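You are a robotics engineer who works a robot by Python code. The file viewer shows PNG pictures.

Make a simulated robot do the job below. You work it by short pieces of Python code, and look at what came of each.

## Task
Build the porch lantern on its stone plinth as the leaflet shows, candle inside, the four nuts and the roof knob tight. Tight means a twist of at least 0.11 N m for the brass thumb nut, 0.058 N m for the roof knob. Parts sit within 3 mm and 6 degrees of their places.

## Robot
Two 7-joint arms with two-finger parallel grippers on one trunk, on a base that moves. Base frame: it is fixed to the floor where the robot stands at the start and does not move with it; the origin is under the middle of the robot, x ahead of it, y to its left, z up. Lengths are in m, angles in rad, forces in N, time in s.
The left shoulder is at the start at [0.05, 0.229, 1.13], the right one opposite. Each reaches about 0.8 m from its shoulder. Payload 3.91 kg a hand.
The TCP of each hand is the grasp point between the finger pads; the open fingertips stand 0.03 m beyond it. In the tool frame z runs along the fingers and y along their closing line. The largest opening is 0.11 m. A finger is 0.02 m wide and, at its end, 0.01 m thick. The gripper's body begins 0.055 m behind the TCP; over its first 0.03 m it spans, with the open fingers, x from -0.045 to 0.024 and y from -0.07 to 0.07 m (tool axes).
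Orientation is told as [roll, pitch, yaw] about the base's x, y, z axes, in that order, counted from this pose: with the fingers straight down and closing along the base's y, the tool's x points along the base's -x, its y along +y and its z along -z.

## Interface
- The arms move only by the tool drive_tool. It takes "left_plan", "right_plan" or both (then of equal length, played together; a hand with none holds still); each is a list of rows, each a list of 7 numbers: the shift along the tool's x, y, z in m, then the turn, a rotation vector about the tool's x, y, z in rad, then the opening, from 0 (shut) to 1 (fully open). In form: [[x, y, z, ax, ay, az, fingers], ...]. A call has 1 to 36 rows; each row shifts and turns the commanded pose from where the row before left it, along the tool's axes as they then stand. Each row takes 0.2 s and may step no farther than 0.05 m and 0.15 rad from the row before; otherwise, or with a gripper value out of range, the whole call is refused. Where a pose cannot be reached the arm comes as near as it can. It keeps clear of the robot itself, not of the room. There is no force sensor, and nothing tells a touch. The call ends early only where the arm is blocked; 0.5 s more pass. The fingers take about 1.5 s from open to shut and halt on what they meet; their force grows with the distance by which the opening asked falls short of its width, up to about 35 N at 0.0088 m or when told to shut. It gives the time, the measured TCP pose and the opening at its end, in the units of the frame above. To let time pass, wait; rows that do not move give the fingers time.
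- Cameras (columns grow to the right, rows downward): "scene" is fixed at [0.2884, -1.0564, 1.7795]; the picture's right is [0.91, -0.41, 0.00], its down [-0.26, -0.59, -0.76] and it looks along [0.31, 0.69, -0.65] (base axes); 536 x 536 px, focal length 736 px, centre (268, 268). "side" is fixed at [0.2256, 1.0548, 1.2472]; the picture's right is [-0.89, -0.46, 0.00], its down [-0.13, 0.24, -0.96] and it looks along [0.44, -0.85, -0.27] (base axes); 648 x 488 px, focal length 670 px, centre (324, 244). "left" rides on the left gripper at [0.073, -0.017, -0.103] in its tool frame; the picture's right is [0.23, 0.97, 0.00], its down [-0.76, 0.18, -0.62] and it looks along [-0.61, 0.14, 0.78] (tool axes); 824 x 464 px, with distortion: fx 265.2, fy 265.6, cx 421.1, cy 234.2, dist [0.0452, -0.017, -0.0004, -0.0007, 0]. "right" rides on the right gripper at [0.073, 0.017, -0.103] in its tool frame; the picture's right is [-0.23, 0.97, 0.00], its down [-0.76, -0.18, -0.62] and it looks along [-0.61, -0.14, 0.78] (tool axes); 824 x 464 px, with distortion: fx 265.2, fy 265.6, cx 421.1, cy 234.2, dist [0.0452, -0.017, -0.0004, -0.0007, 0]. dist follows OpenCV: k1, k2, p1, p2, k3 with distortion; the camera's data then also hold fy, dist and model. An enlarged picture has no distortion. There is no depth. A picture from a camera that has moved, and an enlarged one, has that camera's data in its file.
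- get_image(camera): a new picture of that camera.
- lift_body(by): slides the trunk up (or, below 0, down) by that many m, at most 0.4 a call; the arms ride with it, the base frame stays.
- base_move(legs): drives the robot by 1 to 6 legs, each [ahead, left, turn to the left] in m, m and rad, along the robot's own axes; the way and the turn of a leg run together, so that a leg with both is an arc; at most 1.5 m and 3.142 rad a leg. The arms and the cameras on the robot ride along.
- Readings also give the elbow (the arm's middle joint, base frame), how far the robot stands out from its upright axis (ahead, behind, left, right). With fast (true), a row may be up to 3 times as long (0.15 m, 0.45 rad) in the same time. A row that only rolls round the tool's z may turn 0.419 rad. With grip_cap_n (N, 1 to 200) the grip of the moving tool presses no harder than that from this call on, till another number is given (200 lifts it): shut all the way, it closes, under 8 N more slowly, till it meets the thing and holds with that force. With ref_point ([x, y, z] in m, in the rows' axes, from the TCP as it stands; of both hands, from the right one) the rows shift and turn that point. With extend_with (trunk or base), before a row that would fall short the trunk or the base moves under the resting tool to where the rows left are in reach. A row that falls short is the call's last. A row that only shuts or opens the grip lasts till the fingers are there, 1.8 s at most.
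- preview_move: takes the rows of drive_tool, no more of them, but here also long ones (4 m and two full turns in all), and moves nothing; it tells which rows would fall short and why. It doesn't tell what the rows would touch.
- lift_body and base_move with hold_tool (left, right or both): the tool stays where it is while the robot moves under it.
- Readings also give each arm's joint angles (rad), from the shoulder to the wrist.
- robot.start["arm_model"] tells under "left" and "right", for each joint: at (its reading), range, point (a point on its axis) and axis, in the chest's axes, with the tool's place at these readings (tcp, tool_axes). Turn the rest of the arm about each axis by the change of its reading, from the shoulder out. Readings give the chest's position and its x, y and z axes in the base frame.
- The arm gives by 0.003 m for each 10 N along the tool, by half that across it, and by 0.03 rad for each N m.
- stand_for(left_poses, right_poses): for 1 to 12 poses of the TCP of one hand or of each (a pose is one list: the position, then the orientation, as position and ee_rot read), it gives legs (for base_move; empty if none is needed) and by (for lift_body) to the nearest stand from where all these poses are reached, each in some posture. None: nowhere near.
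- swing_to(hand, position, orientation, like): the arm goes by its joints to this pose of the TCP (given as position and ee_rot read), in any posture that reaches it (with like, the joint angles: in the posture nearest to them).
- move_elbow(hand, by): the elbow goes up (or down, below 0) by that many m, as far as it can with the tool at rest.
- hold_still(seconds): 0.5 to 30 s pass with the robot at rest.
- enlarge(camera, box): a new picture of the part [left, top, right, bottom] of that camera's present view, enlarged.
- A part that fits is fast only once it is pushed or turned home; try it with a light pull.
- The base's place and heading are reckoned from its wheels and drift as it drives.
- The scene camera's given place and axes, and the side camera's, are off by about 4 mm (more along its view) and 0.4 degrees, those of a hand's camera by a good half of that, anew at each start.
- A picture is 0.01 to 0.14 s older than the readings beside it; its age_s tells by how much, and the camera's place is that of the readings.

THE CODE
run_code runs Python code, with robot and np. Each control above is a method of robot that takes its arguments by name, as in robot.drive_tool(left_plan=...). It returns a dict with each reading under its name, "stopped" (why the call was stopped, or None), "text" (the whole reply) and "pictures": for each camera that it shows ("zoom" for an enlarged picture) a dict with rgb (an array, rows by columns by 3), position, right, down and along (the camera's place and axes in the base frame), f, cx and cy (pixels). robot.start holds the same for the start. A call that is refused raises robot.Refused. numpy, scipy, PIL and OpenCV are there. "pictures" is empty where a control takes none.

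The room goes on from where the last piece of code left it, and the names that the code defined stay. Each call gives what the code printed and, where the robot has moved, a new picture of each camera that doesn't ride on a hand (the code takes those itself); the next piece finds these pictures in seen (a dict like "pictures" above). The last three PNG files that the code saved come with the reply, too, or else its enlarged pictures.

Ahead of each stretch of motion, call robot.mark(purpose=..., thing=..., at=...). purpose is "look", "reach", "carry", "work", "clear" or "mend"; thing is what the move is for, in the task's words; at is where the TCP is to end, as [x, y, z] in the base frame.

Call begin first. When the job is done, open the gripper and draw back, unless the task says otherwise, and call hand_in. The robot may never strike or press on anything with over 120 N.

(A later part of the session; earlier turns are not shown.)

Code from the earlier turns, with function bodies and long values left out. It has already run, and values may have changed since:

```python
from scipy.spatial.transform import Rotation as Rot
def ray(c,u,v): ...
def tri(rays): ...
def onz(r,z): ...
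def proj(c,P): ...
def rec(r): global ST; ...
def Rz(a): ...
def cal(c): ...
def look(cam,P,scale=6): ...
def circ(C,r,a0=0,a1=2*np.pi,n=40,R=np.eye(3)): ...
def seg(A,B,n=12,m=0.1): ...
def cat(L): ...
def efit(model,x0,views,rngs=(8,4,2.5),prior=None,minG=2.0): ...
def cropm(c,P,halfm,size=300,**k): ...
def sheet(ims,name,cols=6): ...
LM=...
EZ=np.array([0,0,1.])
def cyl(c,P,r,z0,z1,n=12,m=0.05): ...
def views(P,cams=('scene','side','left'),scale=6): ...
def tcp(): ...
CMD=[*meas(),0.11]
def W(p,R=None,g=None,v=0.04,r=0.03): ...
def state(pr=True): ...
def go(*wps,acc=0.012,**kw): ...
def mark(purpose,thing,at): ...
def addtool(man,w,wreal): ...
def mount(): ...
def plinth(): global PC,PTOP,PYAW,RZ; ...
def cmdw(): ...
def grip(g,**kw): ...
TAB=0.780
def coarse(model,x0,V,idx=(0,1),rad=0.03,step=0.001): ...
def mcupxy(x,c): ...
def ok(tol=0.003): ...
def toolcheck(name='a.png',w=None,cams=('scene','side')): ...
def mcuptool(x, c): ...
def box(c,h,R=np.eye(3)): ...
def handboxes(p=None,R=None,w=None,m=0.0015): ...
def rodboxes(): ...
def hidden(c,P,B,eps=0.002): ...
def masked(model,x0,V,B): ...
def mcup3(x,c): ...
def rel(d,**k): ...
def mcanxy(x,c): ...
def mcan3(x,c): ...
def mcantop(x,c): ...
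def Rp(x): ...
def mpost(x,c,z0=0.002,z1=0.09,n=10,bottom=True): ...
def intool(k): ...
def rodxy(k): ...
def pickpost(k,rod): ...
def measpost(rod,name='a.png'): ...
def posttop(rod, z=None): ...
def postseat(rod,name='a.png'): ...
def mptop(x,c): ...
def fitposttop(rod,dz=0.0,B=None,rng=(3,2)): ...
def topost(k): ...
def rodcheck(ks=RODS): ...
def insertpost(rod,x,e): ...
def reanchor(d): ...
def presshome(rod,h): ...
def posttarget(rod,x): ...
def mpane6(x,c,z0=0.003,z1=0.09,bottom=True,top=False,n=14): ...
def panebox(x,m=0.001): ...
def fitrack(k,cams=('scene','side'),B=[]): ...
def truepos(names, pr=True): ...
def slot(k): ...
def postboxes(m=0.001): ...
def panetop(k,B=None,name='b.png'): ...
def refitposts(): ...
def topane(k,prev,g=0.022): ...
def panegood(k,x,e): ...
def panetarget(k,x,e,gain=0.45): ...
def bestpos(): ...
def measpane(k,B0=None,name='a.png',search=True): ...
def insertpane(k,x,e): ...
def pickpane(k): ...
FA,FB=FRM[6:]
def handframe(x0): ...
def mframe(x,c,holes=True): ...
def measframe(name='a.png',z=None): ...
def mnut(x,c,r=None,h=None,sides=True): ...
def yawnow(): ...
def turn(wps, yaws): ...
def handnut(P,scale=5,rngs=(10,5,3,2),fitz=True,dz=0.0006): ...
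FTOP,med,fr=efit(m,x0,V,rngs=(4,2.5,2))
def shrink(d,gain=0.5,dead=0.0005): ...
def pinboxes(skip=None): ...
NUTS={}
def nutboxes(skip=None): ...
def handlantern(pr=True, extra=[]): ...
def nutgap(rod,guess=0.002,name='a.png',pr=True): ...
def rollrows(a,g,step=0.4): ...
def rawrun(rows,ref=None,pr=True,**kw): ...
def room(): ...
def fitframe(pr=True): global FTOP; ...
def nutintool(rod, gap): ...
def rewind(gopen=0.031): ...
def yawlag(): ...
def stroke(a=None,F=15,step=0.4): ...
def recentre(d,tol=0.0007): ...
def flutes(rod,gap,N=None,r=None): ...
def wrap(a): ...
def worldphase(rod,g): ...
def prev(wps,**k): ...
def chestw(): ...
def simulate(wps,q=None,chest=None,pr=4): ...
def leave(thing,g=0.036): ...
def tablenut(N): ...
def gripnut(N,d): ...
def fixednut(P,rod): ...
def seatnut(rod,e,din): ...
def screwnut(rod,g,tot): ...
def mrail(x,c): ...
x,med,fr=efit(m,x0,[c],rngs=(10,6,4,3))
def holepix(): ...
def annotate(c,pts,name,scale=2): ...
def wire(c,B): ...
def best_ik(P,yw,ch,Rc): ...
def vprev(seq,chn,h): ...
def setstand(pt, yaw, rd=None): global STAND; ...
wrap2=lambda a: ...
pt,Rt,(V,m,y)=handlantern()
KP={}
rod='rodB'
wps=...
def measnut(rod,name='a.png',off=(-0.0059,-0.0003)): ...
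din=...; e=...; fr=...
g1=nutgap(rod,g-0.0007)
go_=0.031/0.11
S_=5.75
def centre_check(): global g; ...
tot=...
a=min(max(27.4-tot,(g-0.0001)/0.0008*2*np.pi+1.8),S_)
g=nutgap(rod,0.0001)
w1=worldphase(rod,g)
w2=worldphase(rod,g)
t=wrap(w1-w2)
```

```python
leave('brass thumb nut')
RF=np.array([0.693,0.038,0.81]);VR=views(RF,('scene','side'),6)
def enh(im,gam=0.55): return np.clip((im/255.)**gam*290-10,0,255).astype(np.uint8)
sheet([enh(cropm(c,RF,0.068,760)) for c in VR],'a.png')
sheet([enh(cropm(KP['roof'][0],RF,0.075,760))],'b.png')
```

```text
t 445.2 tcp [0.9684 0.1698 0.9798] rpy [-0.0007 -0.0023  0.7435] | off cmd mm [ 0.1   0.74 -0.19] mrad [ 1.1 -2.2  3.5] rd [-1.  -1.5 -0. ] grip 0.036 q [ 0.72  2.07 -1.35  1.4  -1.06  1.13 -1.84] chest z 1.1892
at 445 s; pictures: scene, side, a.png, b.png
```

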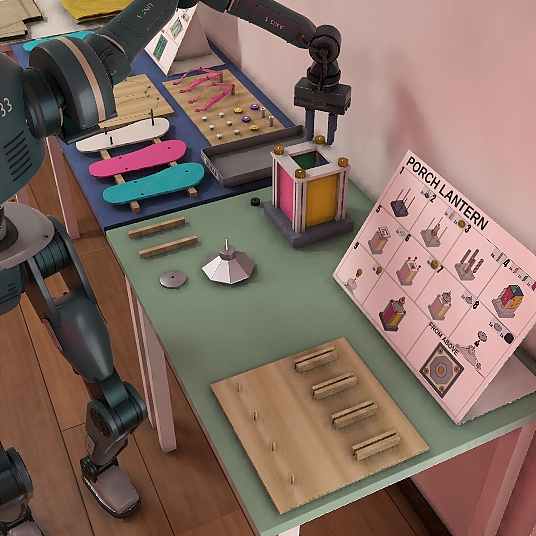

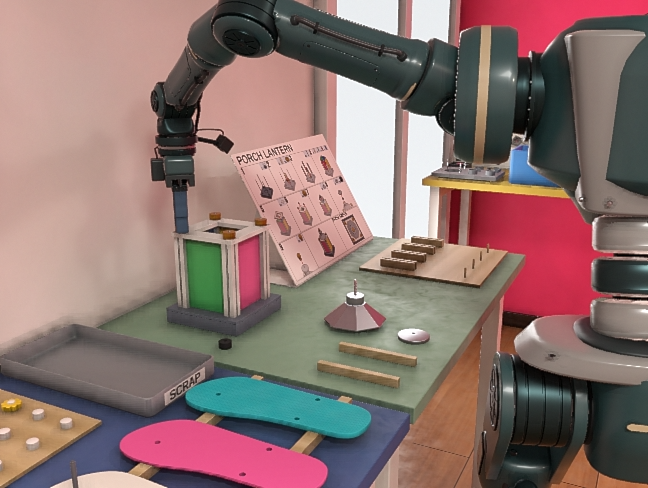

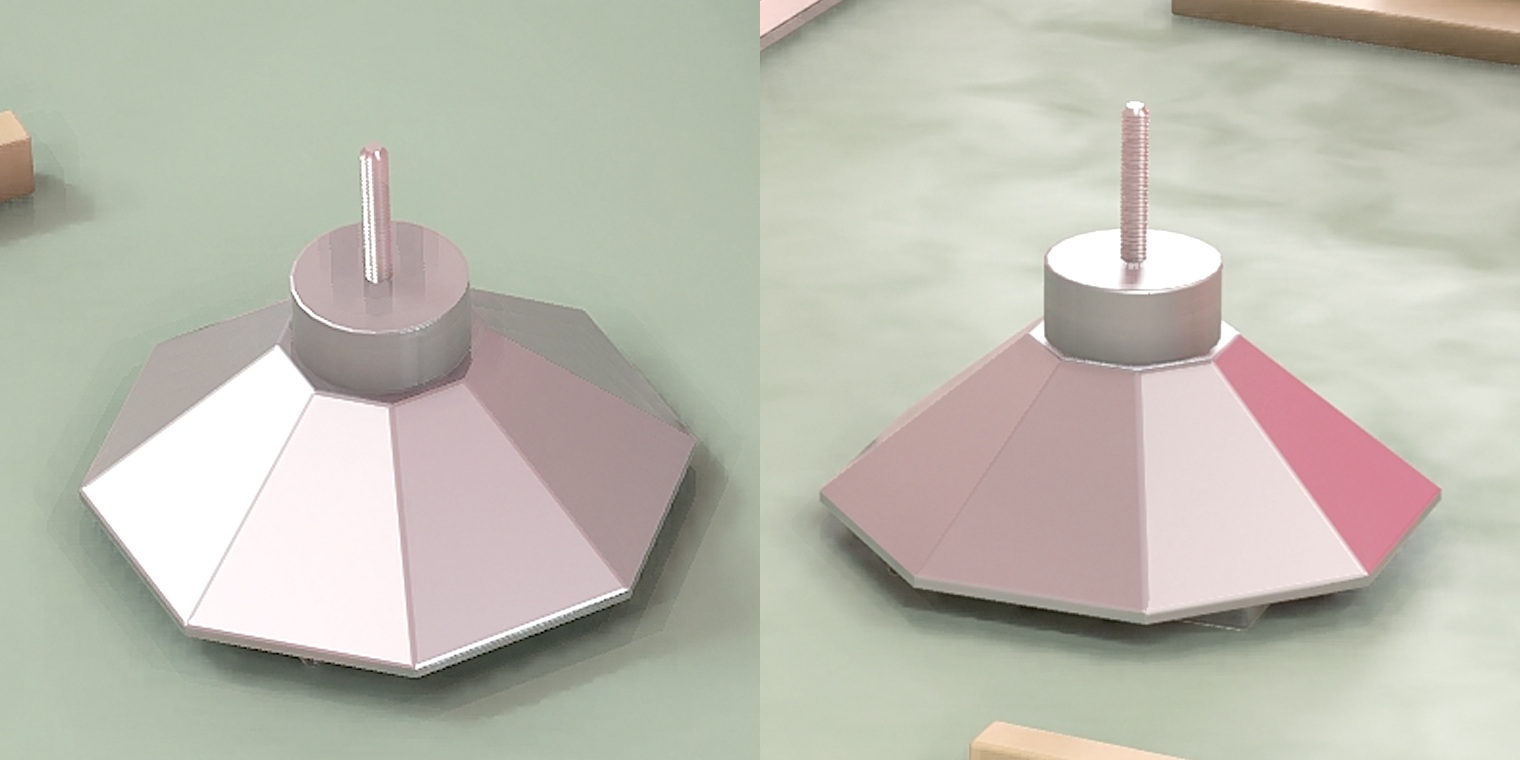

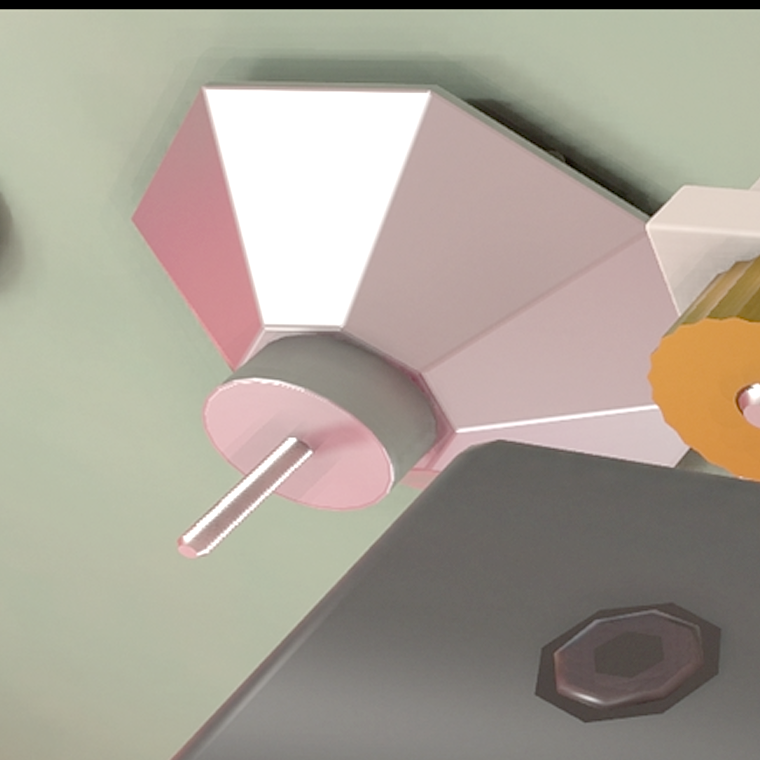

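```python
def unc(c,P,halfm,size,u,v):
    h=halfm*c['f']/((np.array(P)-c['position'])@c['along']);u0,v0=proj(c,P)[0];return ray(c,u0+(u/size*2-1)*h,v0+(v/size*2-1)*h)
tip=tri([unc(VR[0],RF,0.068,760,373,149),unc(VR[1],RF,0.068,760,375,104)]);print('tip',tip)
print('boss top',tri([unc(VR[0],RF,0.068,760,379,277),unc(VR[1],RF,0.068,760,373,260)]))
C0=tip[0]
for c,uv in[(VR[0],(312,665)),(VR[1],(487,629)),(VR[1],(133,574))]:
    P=onz(unc(c,RF,0.068,760,*uv),TAB);d_=P-C0;print('spigot corner',P.round(4),np.hypot(*d_[:2]).round(4),np.degrees(np.arctan2(d_[1],d_[0])).round(1))
for c,uvs in[(VR[0],[(81,490),(186,625),(415,667),(630,590),(697,437),(583,308),(157,343)]),(VR[1],[(60,493),(156,575),(387,612),(608,575),(681,489)])]:
  for uv in uvs:
    P=onz(unc(c,RF,0.068,760,*uv),TAB+0.009);d_=P-C0;print('vertex',P.round(4),np.hypot(*d_[:2]).round(4),np.degrees(np.arctan2(d_[1],d_[0])).round(1))
```

```text
tip (array([0.6941, 0.0386, 0.862 ]), [np.float64(0.00025215872401227444), np.float64(0.0002521587240120276)])
boss top (array([0.6941, 0.0389, 0.8328]), [np.float64(0.00013129381819033183), np.float64(0.00013129381819020576)])
spigot corner [0.6649 0.0035 0.78  ] 0.0457 -129.8
spigot corner [0.6584 0.0673 0.78  ] 0.0459 141.3
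spigot corner [0.7242 0.074  0.78  ] 0.0464 49.7
vertex [0.6411 0.0553 0.789 ] 0.0555 162.6
vertex [0.6452 0.0131 0.789 ] 0.0552 -152.4
vertex [ 0.6778 -0.014   0.789 ] 0.0551 -107.2
vertex [ 0.7203 -0.0107  0.789 ] 0.0559 -62.0
vertex [0.7481 0.023  0.789 ] 0.0562 -16.2
vertex [0.7437 0.0656 0.789 ] 0.0564 28.5
vertex [0.6684 0.0886 0.789 ] 0.0562 117.2
vertex [0.743 0.066 0.789] 0.056 29.3
vertex [0.7107 0.0916 0.789 ] 0.0555 72.6
vertex [0.6682 0.0877 0.789 ] 0.0555 117.9
vertex [0.6409 0.0552 0.789 ] 0.0558 162.7
vertex [0.6449 0.0127 0.789 ] 0.0557 -152.3
at 445 s; pictures: none, as the robot has not moved
```

```python
RG=dict(Ro=0.0557,z0=0.009,Rt=0.019,z1=0.0395,rb=0.0158,z2=0.0528,z3=0.082,rs=0.0024,rim=0.002)
def Rfull(x): return Rot.from_rotvec([x[4],x[5],0]).as_matrix()@Rz(x[3]) if len(x)>5 else Rz(x[3])
def mroof(x,c,G=None,stud=True):
    G=RG if G is None else G;R=Rfull(x);o=R.T@(c['position']-x[:3]);L=[]
    a=np.pi/8+np.arange(8)*np.pi/4;U=np.stack([np.cos(a),np.sin(a),0*a],1);B=U*G['Ro']+EZ*G['z0'];Tt=U*G['Rt']+EZ*G['z1']
    vis=[np.cross(B[i]-B[i-1],Tt[i]-B[i])@(o-B[i])>0 for i in range(8)]
    for i in range(8):
        if vis[i]: L.append(seg(B[i-1],B[i],8,0.1))
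        if vis[i] or vis[(i+1)%8]: L.append(seg(B[i],Tt[i]*0.8+B[i]*0.2,8,0.08))
    cc=dict(c,position=o);z=np.zeros(3)
    L+=[circ(EZ*G['z2'],G['rb'],n=30),cyl(cc,z,G['rb'],G['z1']+0.003,G['z2'],6)]
    if stud: L+=[cyl(cc,z,G['rs'],G['z2']+0.004,G['z3']-0.002,10),circ(EZ*G['z3'],0.0015,n=8)]
    P,T_=cat(L);return P@R.T+x[:3],T_@R.T
keys=['Ro','z0','Rt','z1','rb','z2','z3','rs']
def mfull(y,c): return mroof(np.r_[y[:2],TAB,y[2]],c,dict(zip(keys,y[3:])))
y0=np.r_[0.6941,0.0388,0.091,[RG[k] for k in keys]]
y,med,fr=efit(mfull,y0,VR,rngs=(5,3,2),prior=[1,1,1,1,1,1,0.0002,1,1,1,1]);print(y.round(4),med,fr)
RG.update(zip(keys,y[3:]));XR=np.r_[y[:2],TAB,y[2]]
sheet([cropm(c,RF,0.068,680,pts=mroof(XR,c)[0]) for c in VR],'a.png')
r=rec(robot.lift_body(by=0.06));CMD[0]=CMD[0]+[0,0,0.06];state()
zg=TAB+RG['z1']+0.002+0.03;YR=0.75
wps=[W([0.86,0.11,1.04],YR,0.055,r=0.04),W([0.74,0.055,0.97],r=0.05),W([*XR[:2],0.91],r=0.015),W([*XR[:2],zg+0.013],v=0.02)]
print(prev(wps));simulate(wps)
```

```text
Traceback (most recent call last):
  File "code121", line 17, in <module>
    y,med,fr=efit(mfull,y0,VR,rngs=(5,3,2),prior=[1,1,1,1,1,1,0.0002,1,1,1,1]);print(y.round(4),med,fr)
             ~~~~^^^^^^^^^^^^^^^^^^^^^^^^^^^^^^^^^^^^^^^^^^^^^^^^^^^^^^^^^^^^^
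  File "code12", line 63, in efit
    s=least_squares(f,x,loss='soft_l1' if rng>3 else 'cauchy',f_scale=0.6,x_scale=1e-3);x=s.x
  File "code12", line 60, in f
    o=[(((proj(c,model(y,c)[0])-e)*n).sum(1))[ok] for c,(e,n,ok) in zip(views,E)]
          ~~~~~~~~~~~~~~~~~~~~~^~
ValueError: operands could not be broadcast together with shapes (190,2) (174,2)
at 445 s; pictures: none, as the robot has not moved
```

```python
def mroof(x,c,G=None,stud=True,ref=None):
    G=RG if G is None else G;R=Rfull(x);o=R.T@(c['position']-x[:3]);L=[];ref=XREF if ref is None else ref
    a=np.pi/8+np.arange(8)*np.pi/4;U=np.stack([np.cos(a),np.sin(a),0*a],1);B=U*G['Ro']+EZ*G['z0'];Tt=U*G['Rt']+EZ*G['z1']
    o0=Rfull(ref).T@(c['position']-ref[:3]);B0=U*0.0557+EZ*0.009;T0=U*0.019+EZ*0.0395
    vis=[np.cross(B0[i]-B0[i-1],T0[i]-B0[i])@(o0-B0[i])>0 for i in range(8)]
    for i in range(8):
        if vis[i]: L.append(seg(B[i-1],B[i],8,0.1))
        if vis[i] or vis[(i+1)%8]: L.append(seg(B[i],Tt[i]*0.8+B[i]*0.2,8,0.08))
    cc=dict(c,position=o);z=np.zeros(3)
    L+=[circ(EZ*G['z2'],G['rb'],n=30),cyl(cc,z,G['rb'],G['z1']+0.003,G['z2'],6)]
    if stud: L+=[cyl(cc,z,G['rs'],G['z2']+0.004,G['z3']-0.002,10),circ(EZ*G['z3'],0.0015,n=8)]
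    P,T_=cat(L);return P@R.T+x[:3],T_@R.T
XREF=np.r_[0.6941,0.0388,TAB,0.091]
y,med,fr=efit(mfull,y0,VR,rngs=(5,3,2),prior=[1,1,1,1,1,1,0.0002,1,1,1,1]);print(y.round(4),med,fr)
RG.update(zip(keys,y[3:]));XR=np.r_[y[:2],TAB,y[2]]
sheet([cropm(c,RF,0.068,680,pts=mroof(XR,c)[0]) for c in VR],'a.png')
r=rec(robot.lift_body(by=0.06));CMD[0]=CMD[0]+[0,0,0.06];state()
zg=TAB+RG['z1']+0.002+0.03;YR=0.75
wps=[W([0.86,0.11,1.04],YR,0.055,r=0.04),W([0.74,0.055,0.97],r=0.05),W([*XR[:2],0.91],r=0.015),W([*XR[:2],zg+0.013],v=0.02)]
print(prev(wps));simulate(wps)
```

```text
[0.6942 0.0389 0.0909 0.056  0.0089 0.0183 0.0395 0.0158 0.0529 0.0819 0.0023] 0.20872021109086603 0.8233532934131736
t 446.6 tcp [0.9685 0.1712 1.0398] rpy [ 0.0013 -0.0033  0.7424] | off cmd mm [ 0.16  2.1  -0.19] mrad [ 3.2 -1.6  2.4] rd [-0.7 -2.   0.3] grip 0.036 q [ 0.72  2.07 -1.35  1.4  -1.07  1.12 -1.84] chest z 1.2494
(14, 'every row is in reach')
0 [0.963 0.166 1.04 ] [ 0.72  2.08 -1.35  1.43 -1.07  1.12 -1.82] 0.0 0.0 elbow [0.72 0.3  1.35]
4 [0.858 0.11  1.035] [ 0.65  2.21 -1.27  1.92 -1.2   0.97 -1.42] 0.0 0.0 elbow [0.7  0.31 1.39]
8 [0.736 0.054 0.961] [ 0.52  2.03 -1.23  2.28 -1.68  0.82 -0.72] 0.1 0.0 elbow [0.74 0.27 1.36]
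12 [0.694 0.039 0.87 ] [ 0.45  1.72 -1.34  2.22 -2.09  0.81 -0.35] 0.0 0.0 elbow [0.77 0.23 1.28]
13 [0.694 0.039 0.864] [ 0.44  1.7  -1.34  2.21 -2.11  0.8  -0.35] 0.0 0.0 elbow [0.77 0.23 1.27]
at 447 s; pictures: scene, side, a.png
```

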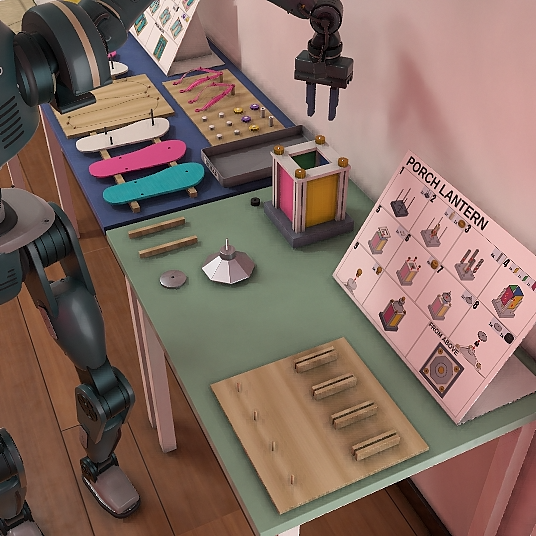

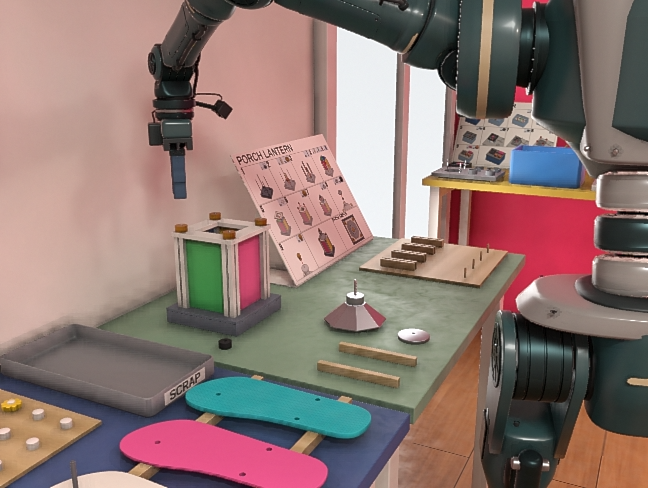

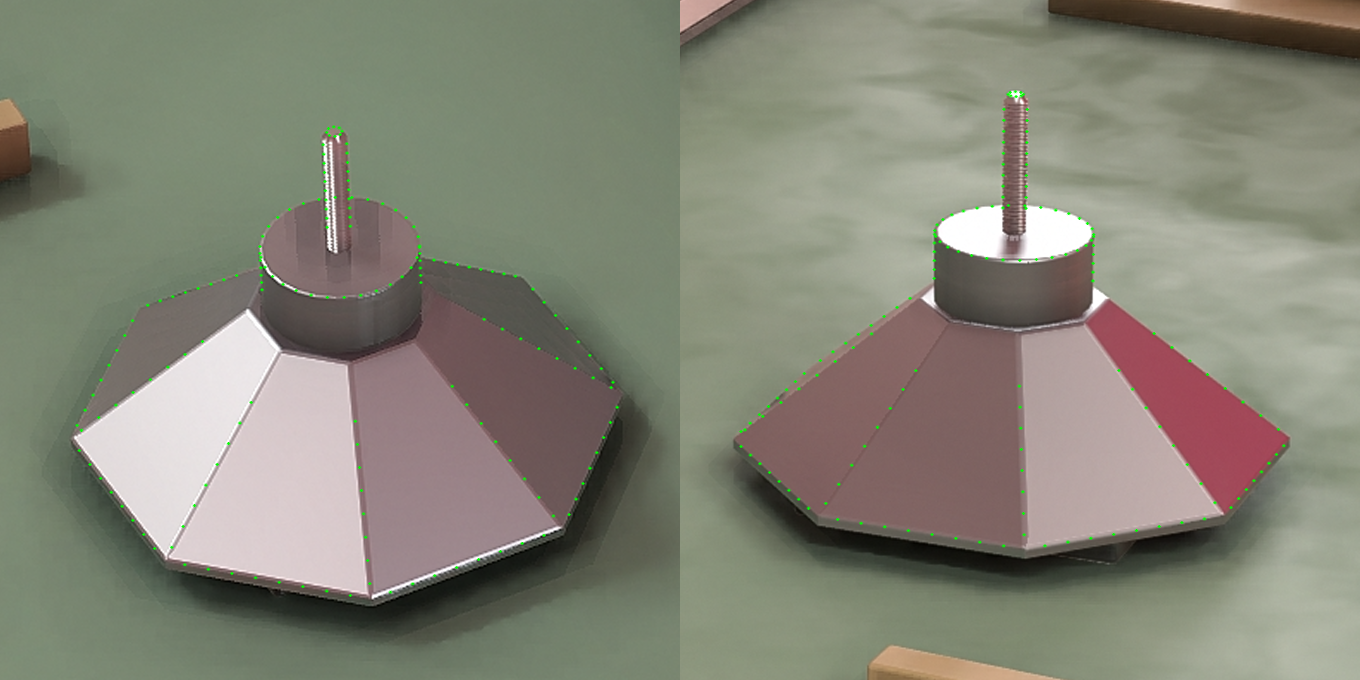

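```python
fitframe();print(FTOP)
for k in NUTS: print(k,end=' ');nutgap(k,0.0001,name=None)
mark('reach','roof',[*XR[:2],zg]);go(*wps)
def handroof(X,name='a.png',tilt=False,scale=2.2):
    global XREF
    d0=tcp()[0]-bestpos();X0=np.array(X,float);X0[:3]+=d0;XREF=X0.copy();c=cal(look('left',X0[:3]+EZ*0.03,scale))
    m=masked(lambda x,c:mroof(x,c),X0,[c],handboxes(m=0.002));x0=coarse(m,X0,[c],rad=0.003,step=0.0005)
    x,med,fr=efit(m,x0,[c],rngs=(6,4,2.5),prior=[1,1,0.001,1]+[0.02,0.02]*(len(X0)>4));p,R=tcp()
    print('roof from tool',((x[:3]-p)*1000).round(2),'in tool',(R.T@(x[:3]-p)*1000).round(2),'yaw',x[3:].round(4),round(med,2),round(fr,2))
    if name: sheet([cropm(c,x[:3]+EZ*0.03,0.07,700,pts=m(x,c)[0])],name)
    return x,x[:3]-p
x,d=handroof(XR)
```

```text
frame moved [-0.02 -0.05 -0.13  0.49  5.44  1.43] 0.34 0.9
[0.9186 0.1183 0.9467 0.0005 0.0054 0.02  ]
rodC gap mm 0.19 xy [0.03 0.05] 0.2 0.91
rodD gap mm 0.18 xy [ 0.1  -0.06] 0.17 0.95
rodA gap mm 0.21 xy [0.2  0.07] 0.17 0.91
rodB gap mm 0.19 xy [ 0.21 -0.04] 0.16 0.93
t 449.8 tcp [0.694  0.041  0.8633] rpy [ 0.0003 -0.0024  0.7514] | off cmd mm [-0.23  2.14 -1.22] mrad [ 1.8 -1.6  1.4] rd [-0.2 -2.1  1.2] grip 0.0549 q [ 0.35  1.71 -1.26  2.21 -2.12  0.79 -0.33] chest z 1.2495
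roof from tool [  0.44  -0.01 -84.46] in tool [-0.11 -0.32 84.46] yaw [0.0941] 0.43 0.77
at 450 s; pictures: scene, side, a.png
```

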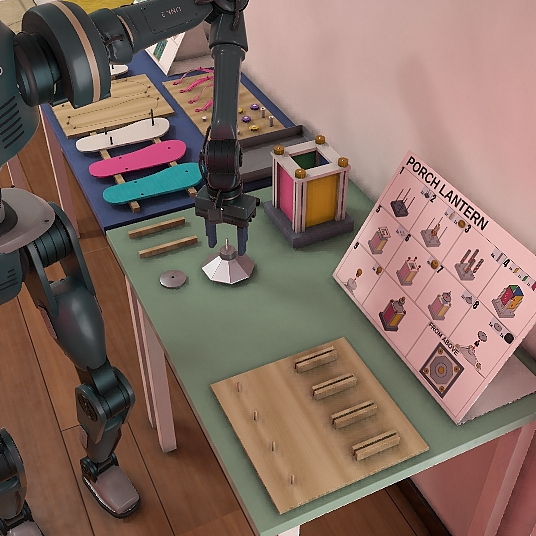

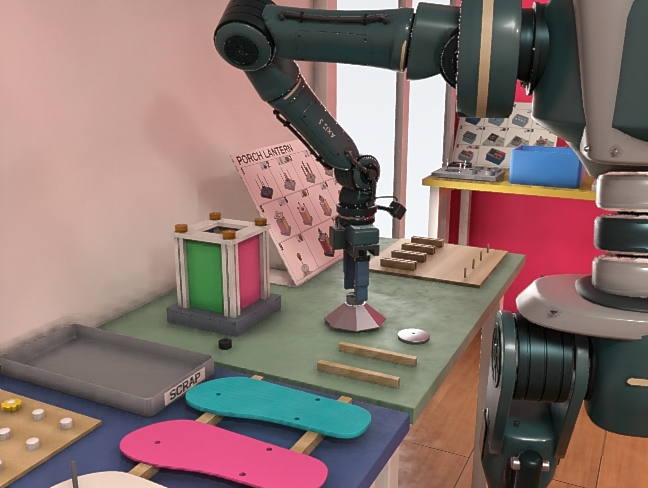

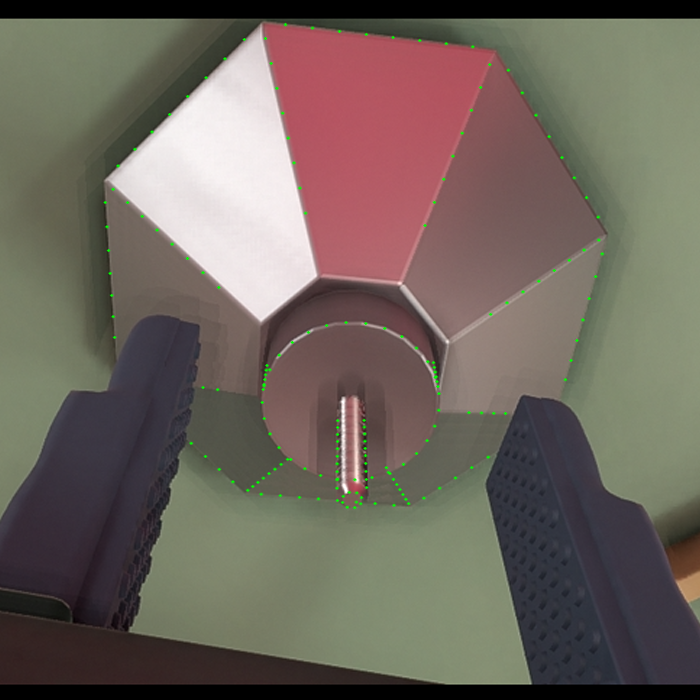

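```python
go(rel([0.0002,0,d[2]+0.0713],v=0.008,g=0.045),acc=0.008);ok(0.006);x,d=handroof(XR);assert np.linalg.norm(d[:2])<0.002
grip(0.0,grip_cap_n=32);assert 0.028<ST['left_grip_width']<0.033
x,d=handroof(XR)
def fixedroof(X,name='b.png',extra=[]):
    global XREF
    X0=np.array(X,float);X0=np.r_[X0,0,0] if len(X0)==4 else X0;XREF=X0.copy();P=X0[:3]+EZ*0.03;V=views(P,('scene','side'),5.5)
    m=masked(lambda x,c:mroof(x,c),X0,V,handboxes(*cmdw(),m=0.003)+nutboxes()+extra);x0=coarse(m,X0,V,rad=0.002,step=0.0005)
    x,med,fr=efit(m,x0,V,rngs=(4,3,2),prior=[1,1,1,1,0.05,0.05]);print('fixed roof',x.round(4),round(med,2),round(fr,2))
    if name: sheet([cropm(c,P-EZ*0.01,0.075,680,pts=m(x,c)[0]) for c in V],name)
    return x
xf=fixedroof(XR)
```

```text
t 450.6 tcp [0.6946 0.0407 0.8508] rpy [ 0.0014 -0.0016  0.7508] | off cmd mm [ 0.24  1.81 -0.5 ] mrad [ 2.2 -0.2  0.8] rd [-0.6 -1.8 -0.2] grip 0.0446 q [ 0.34  1.67 -1.27  2.18 -2.14  0.78 -0.32] chest z 1.2495
roof from tool [ -0.41   0.23 -71.31] in tool [ 0.26  0.34 71.31] yaw [0.0944] 0.37 0.76
t 451.4 tcp [0.6945 0.0407 0.8508] rpy [ 0.0013 -0.0016  0.7509] | off cmd mm [ 0.14  1.81 -0.5 ] mrad [ 2.  -0.3  0.9] rd [-0.6 -1.7 -0.2] grip 0.0308 q [ 0.34  1.67 -1.27  2.18 -2.14  0.78 -0.32] chest z 1.2495
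roof from tool [  0.02  -0.09 -71.19] in tool [ 0.16 -0.17 71.19] yaw [0.094] 0.34 0.7
fixed roof [ 0.6944  0.0386  0.78    0.0921  0.0008 -0.0002] 0.3 0.77
at 451 s; pictures: scene, side, a.png, b.png
```

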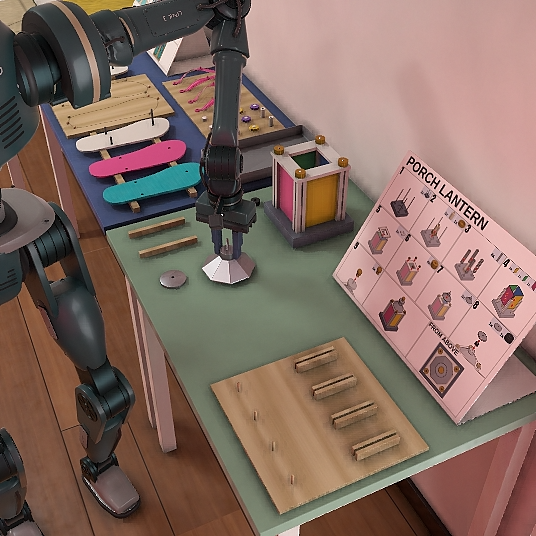

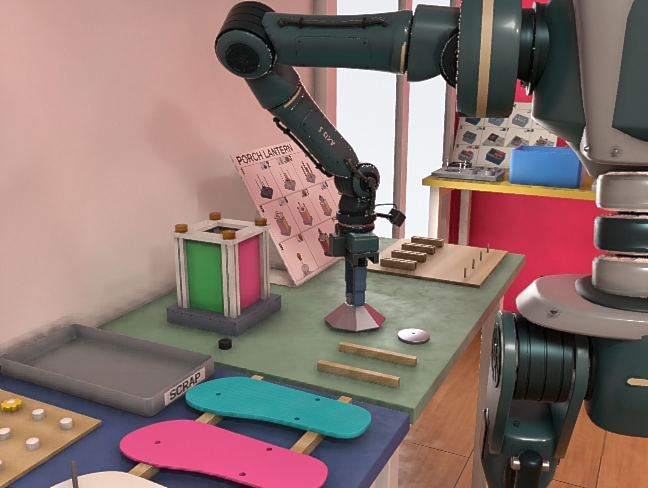

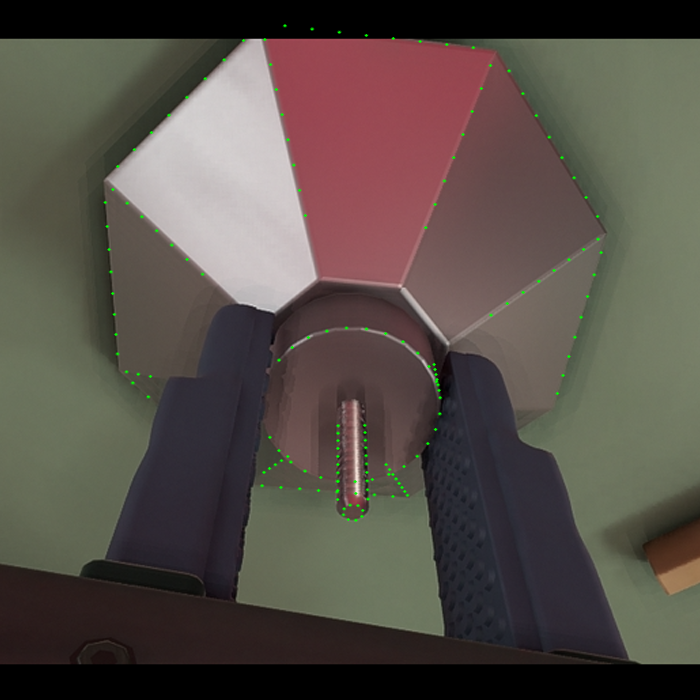

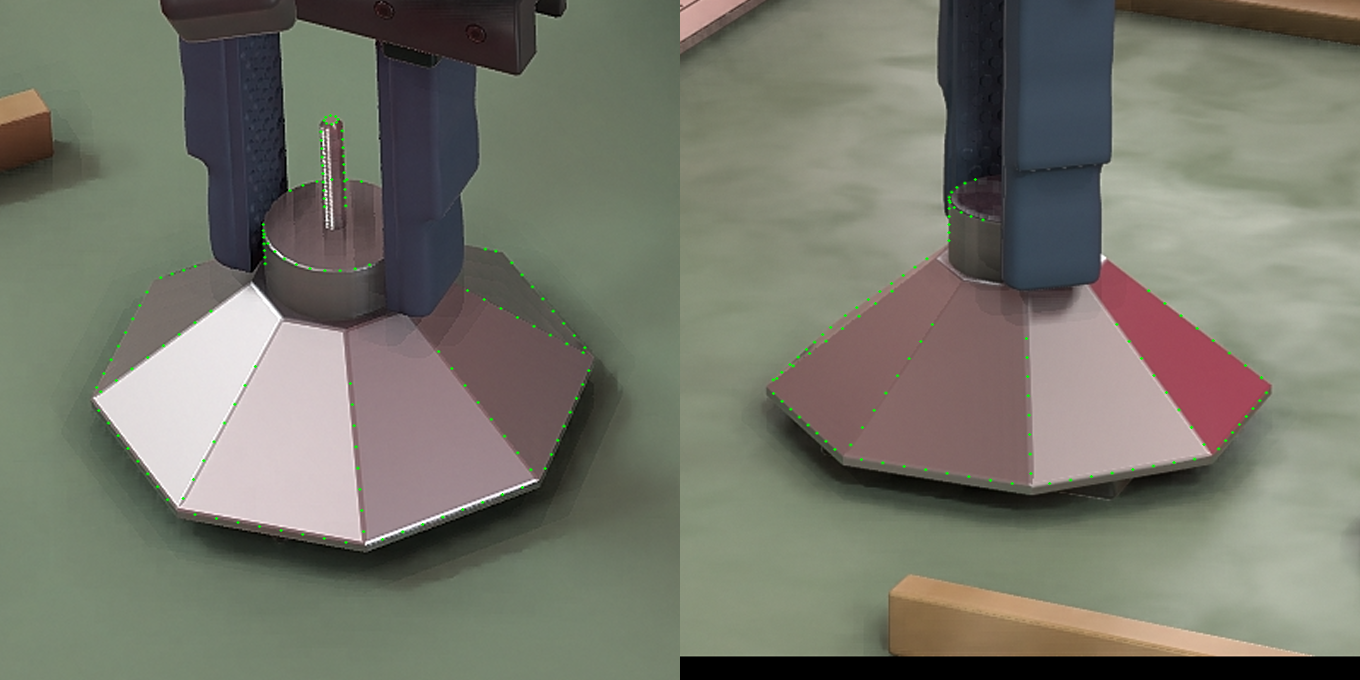

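```python
FY=0.019;YT=YR-(0.0925-FY);HR_=0.0712;T=np.r_[FTOP[:2],FTOP[2]+0.004+HR_];p0=cmdw()[0]
wps=[W(p0+EZ*0.04,v=0.02,r=0.02),W([0.73,0.05,1.02],r=0.05),W([0.80,0.08,1.06],YT,r=0.04),W([*T[:2],1.056],r=0.015),W(T,v=0.01)]
print(prev(wps));mark('carry','roof',T-EZ*0.011);go(*wps,acc=0.009)
X=np.r_[bestpos()-EZ*HR_,FY];x,d=handroof(X);xf=fixedroof(X);print('off',((xf[:3]-FTOP[:3])*1000).round(2),xf[3]-FY)
```

```text
(15, 'every row is in reach')
t 455.1 tcp [0.919  0.1201 1.0225] rpy [ 0.0035 -0.0018  0.6769] | off cmd mm [0.36 1.88 0.58] mrad [3.9 0.8 0.4] rd [ 0.8 -1.2 -0.8] grip 0.0308 q [ 0.66  2.08 -1.29  1.65 -1.15  1.03 -1.66] chest z 1.2492
roof from tool [  0.08   0.11 -71.2 ] in tool [-0.01 -0.21 71.2 ] yaw [0.0185] 0.32 0.73
fixed roof [0.9194 0.1181 0.95   0.0199 0.0017 0.0016] 0.35 0.81
off [ 0.74 -0.15  3.35] 0.0009050609733445777
at 455 s; pictures: scene, side, a.png, b.png
```

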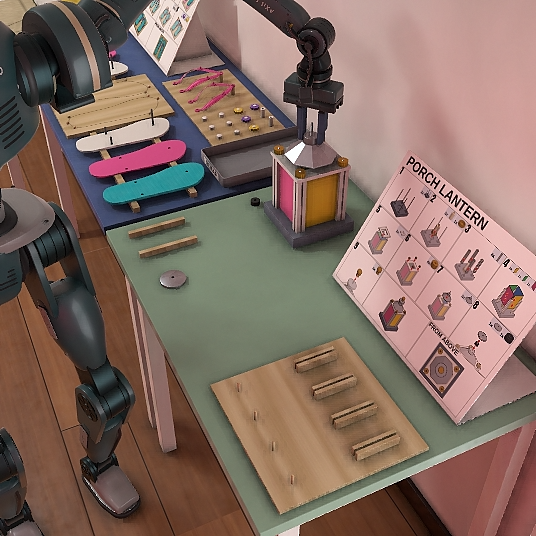

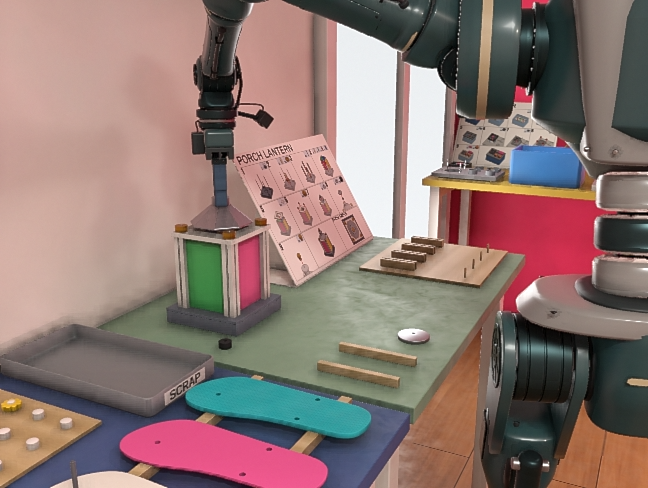

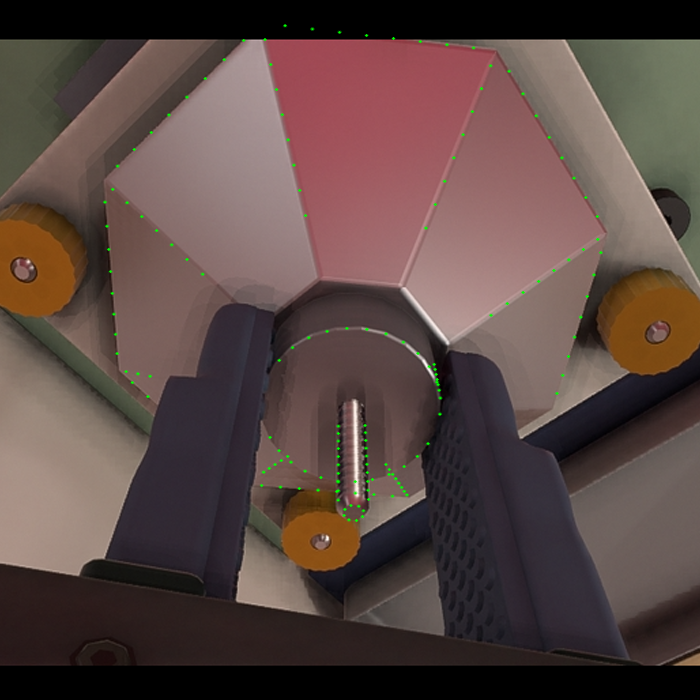

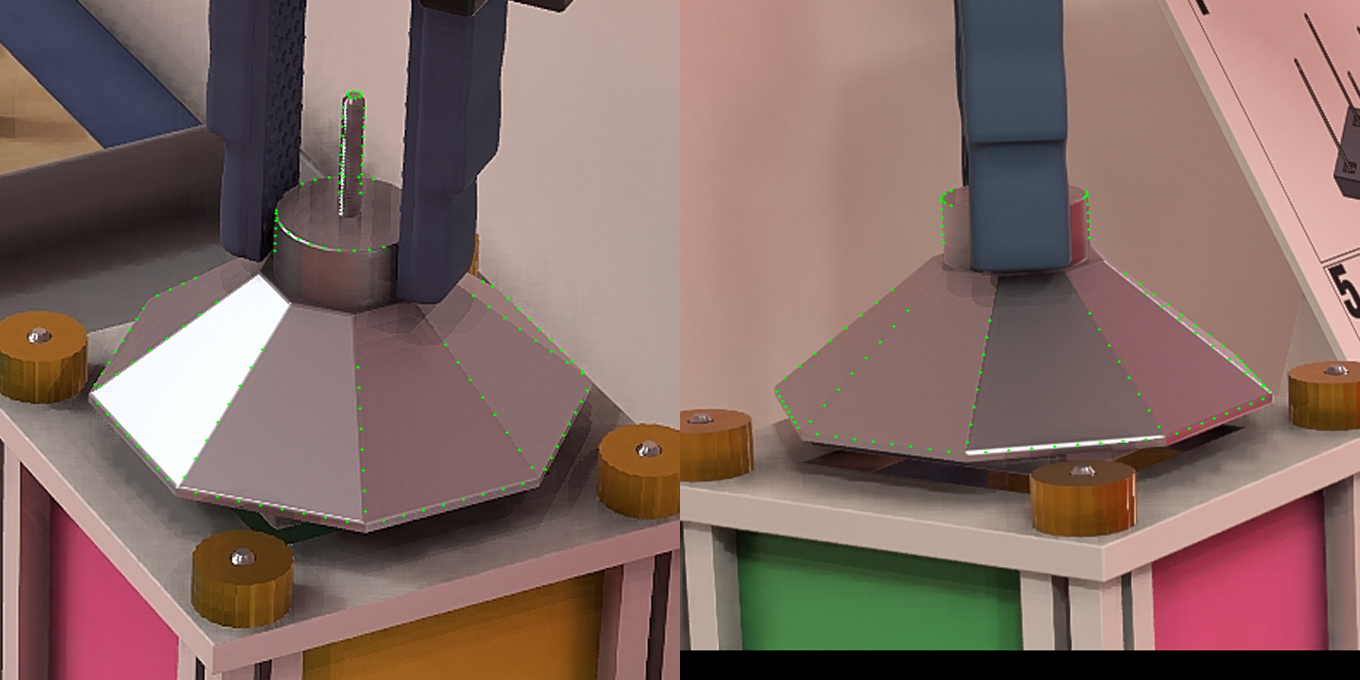

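```python
go(W(cmdw()[0]+[-0.0004,0,-0.003],v=0.003,r=0.001),W(cmdw()[0]+[-0.0004,0,-0.0100],v=0.003),acc=0.003)
X=np.r_[bestpos()-EZ*HR_,FY];xf=fixedroof(X);print('off',((xf[:3]-FTOP[:3])*1000).round(2),xf[3]-FY,'by cmd',((cmdw()[0]-EZ*HR_-FTOP[:3])*1000).round(2))
```

```text
t 456.3 tcp [0.9177 0.119  1.0109] rpy [0.0037 0.0009 0.6781] | off cmd mm [-0.48  0.72 -1.01] mrad [2.3 3.  1.6] rd [ 0.7 -0.9  1.2] grip 0.0308 q [ 0.66  2.07 -1.31  1.64 -1.16  1.01 -1.65] chest z 1.2492
fixed roof [0.9185 0.1183 0.9404 0.021  0.0047 0.0007] 0.35 0.86
off [-0.12  0.03 -6.23] 0.002039601125919492 by cmd [-0.4 -0.  -6. ]
at 456 s; pictures: scene, side, b.png
```

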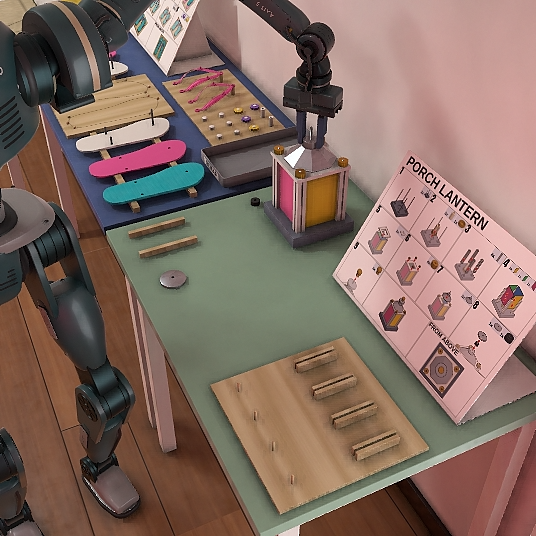

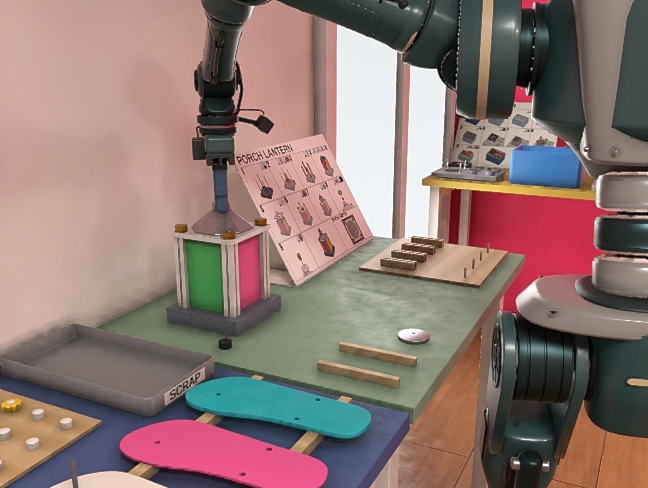

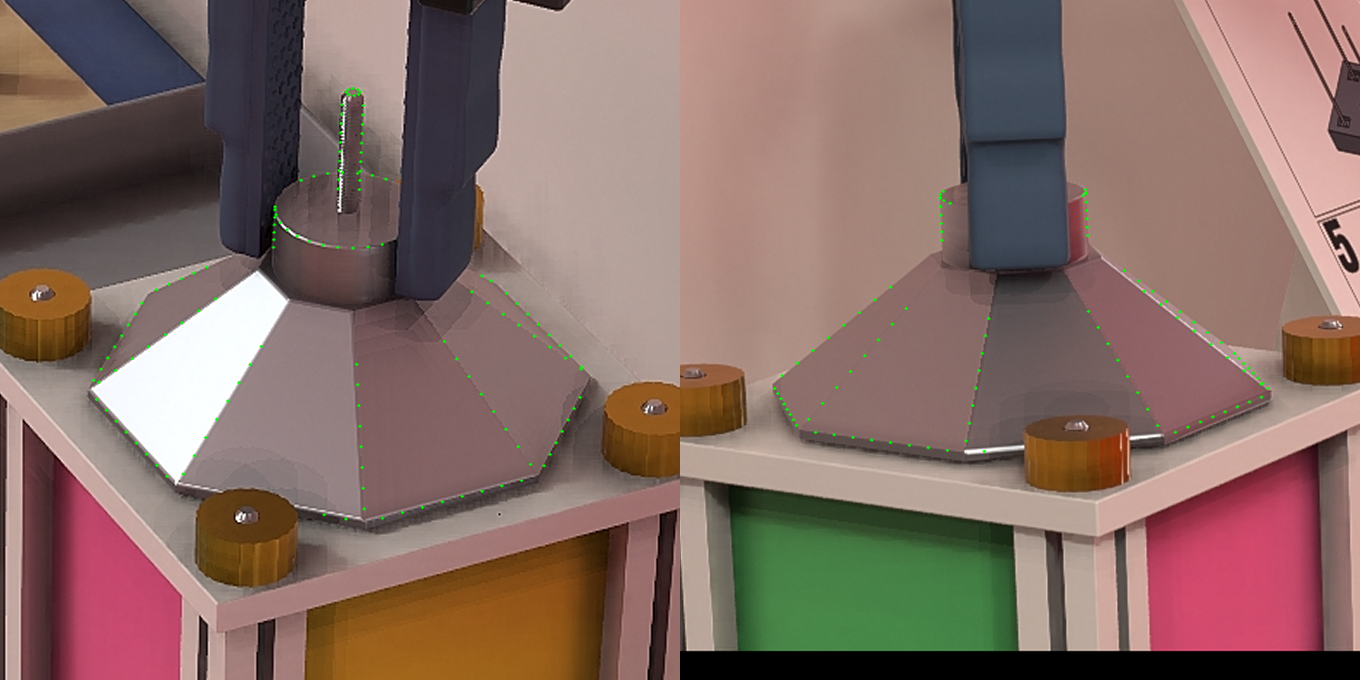

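```python
go(rel([0,0,-0.0028],v=0.003),acc=0.003)
xf=fixedroof(xf);print('off',((xf[:3]-FTOP[:3])*1000).round(2),xf[3]-FY,'by cmd',((cmdw()[0]-EZ*HR_-FTOP[:3])*1000).round(2))
```

```text
t 457.1 tcp [0.9185 0.1196 1.0112] rpy [-0.0006  0.0006  0.6775] | off cmd mm [0.3  1.35 2.14] mrad [-0.8  0.1  1. ] rd [-0.4  0.4 -0.1] grip 0.0308 q [ 0.66  2.07 -1.31  1.64 -1.16  1.   -1.65] chest z 1.2495
fixed roof [ 0.9182  0.1181  0.9398  0.0196  0.0005 -0.001 ] 0.26 0.8
off [-0.37 -0.21 -6.88] 0.0006418709689357052 by cmd [-0.4 -0.  -8.8]
at 457 s; pictures: scene, side, b.png
```

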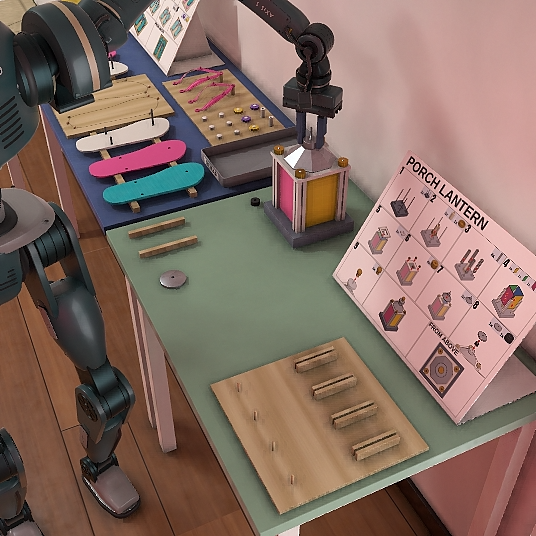

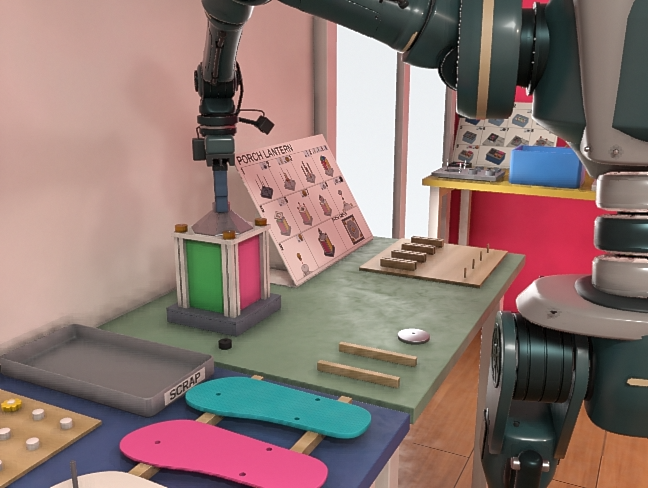

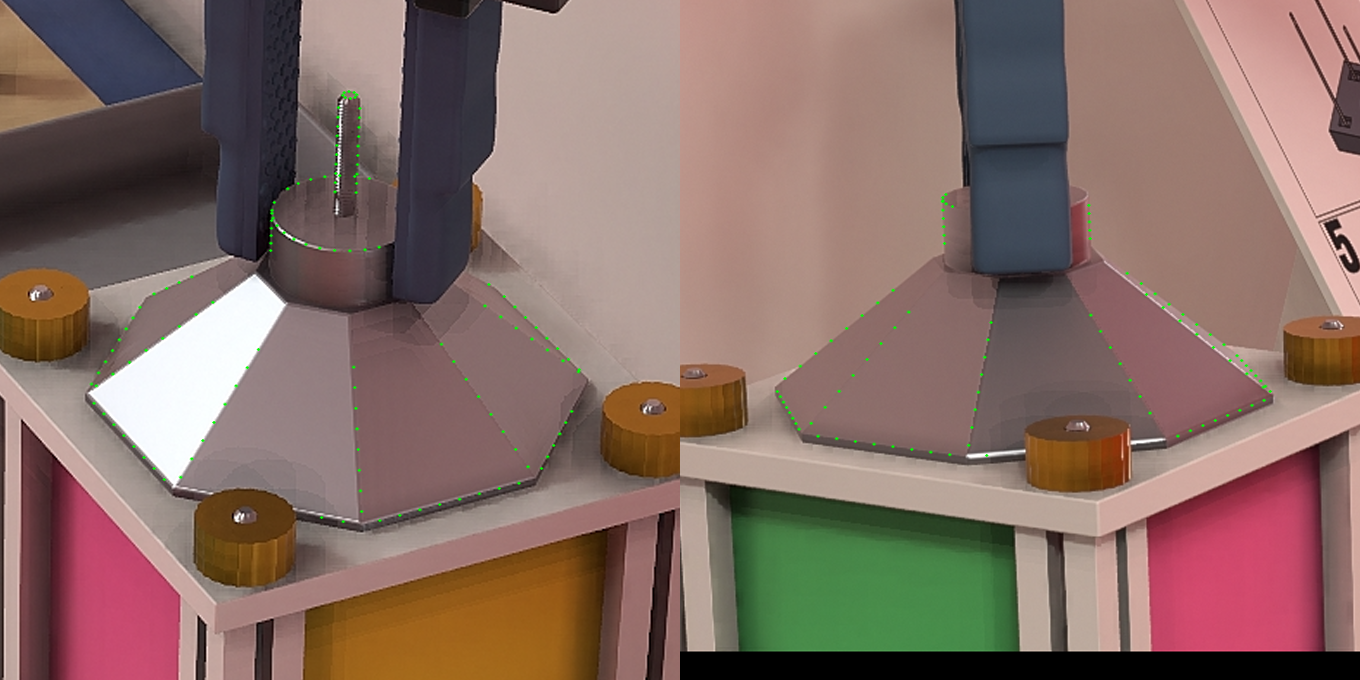

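```python
p0=cmdw()[0];mark('clear','roof',p0+EZ*0.055)
rawrun([[0,0,-0.0013,0,0,0,0],[0,0,0,0,0,0,0.046/0.11]])
XR=fixedroof(xf,name=None);print('off',((XR[:3]-FTOP[:3])*1000).round(2),'FA',FA)
S=LM['spacer'];D=LM['disc']
VS=views(S,('scene','side'));VD=views(D,('scene','side'))
sheet([enh(cropm(c,S-EZ*0.005,0.022,450)) for c in VS+KP['spacer']]+[enh(cropm(c,D-EZ*0.004,0.034,450)) for c in VD+KP['disc']],'a.png',3)
```

```text
t 457.7 tcp [0.9191 0.12   1.0098] rpy [ 0.0007 -0.0018  0.6768] | off cmd mm [ 0.86  1.76 -0.56] mrad [ 1.7 -1.   0.3] rd [-2.  -1.3 -0.6] grip 0.0458 q [ 0.66  2.07 -1.31  1.65 -1.16  1.   -1.65] chest z 1.2489
fixed roof [ 0.9183  0.1181  0.9398  0.0194  0.001  -0.0017] 0.3 0.81
off [-0.34 -0.18 -6.88] FA 0.06274866954318888
at 458 s; pictures: scene, side, a.png
```

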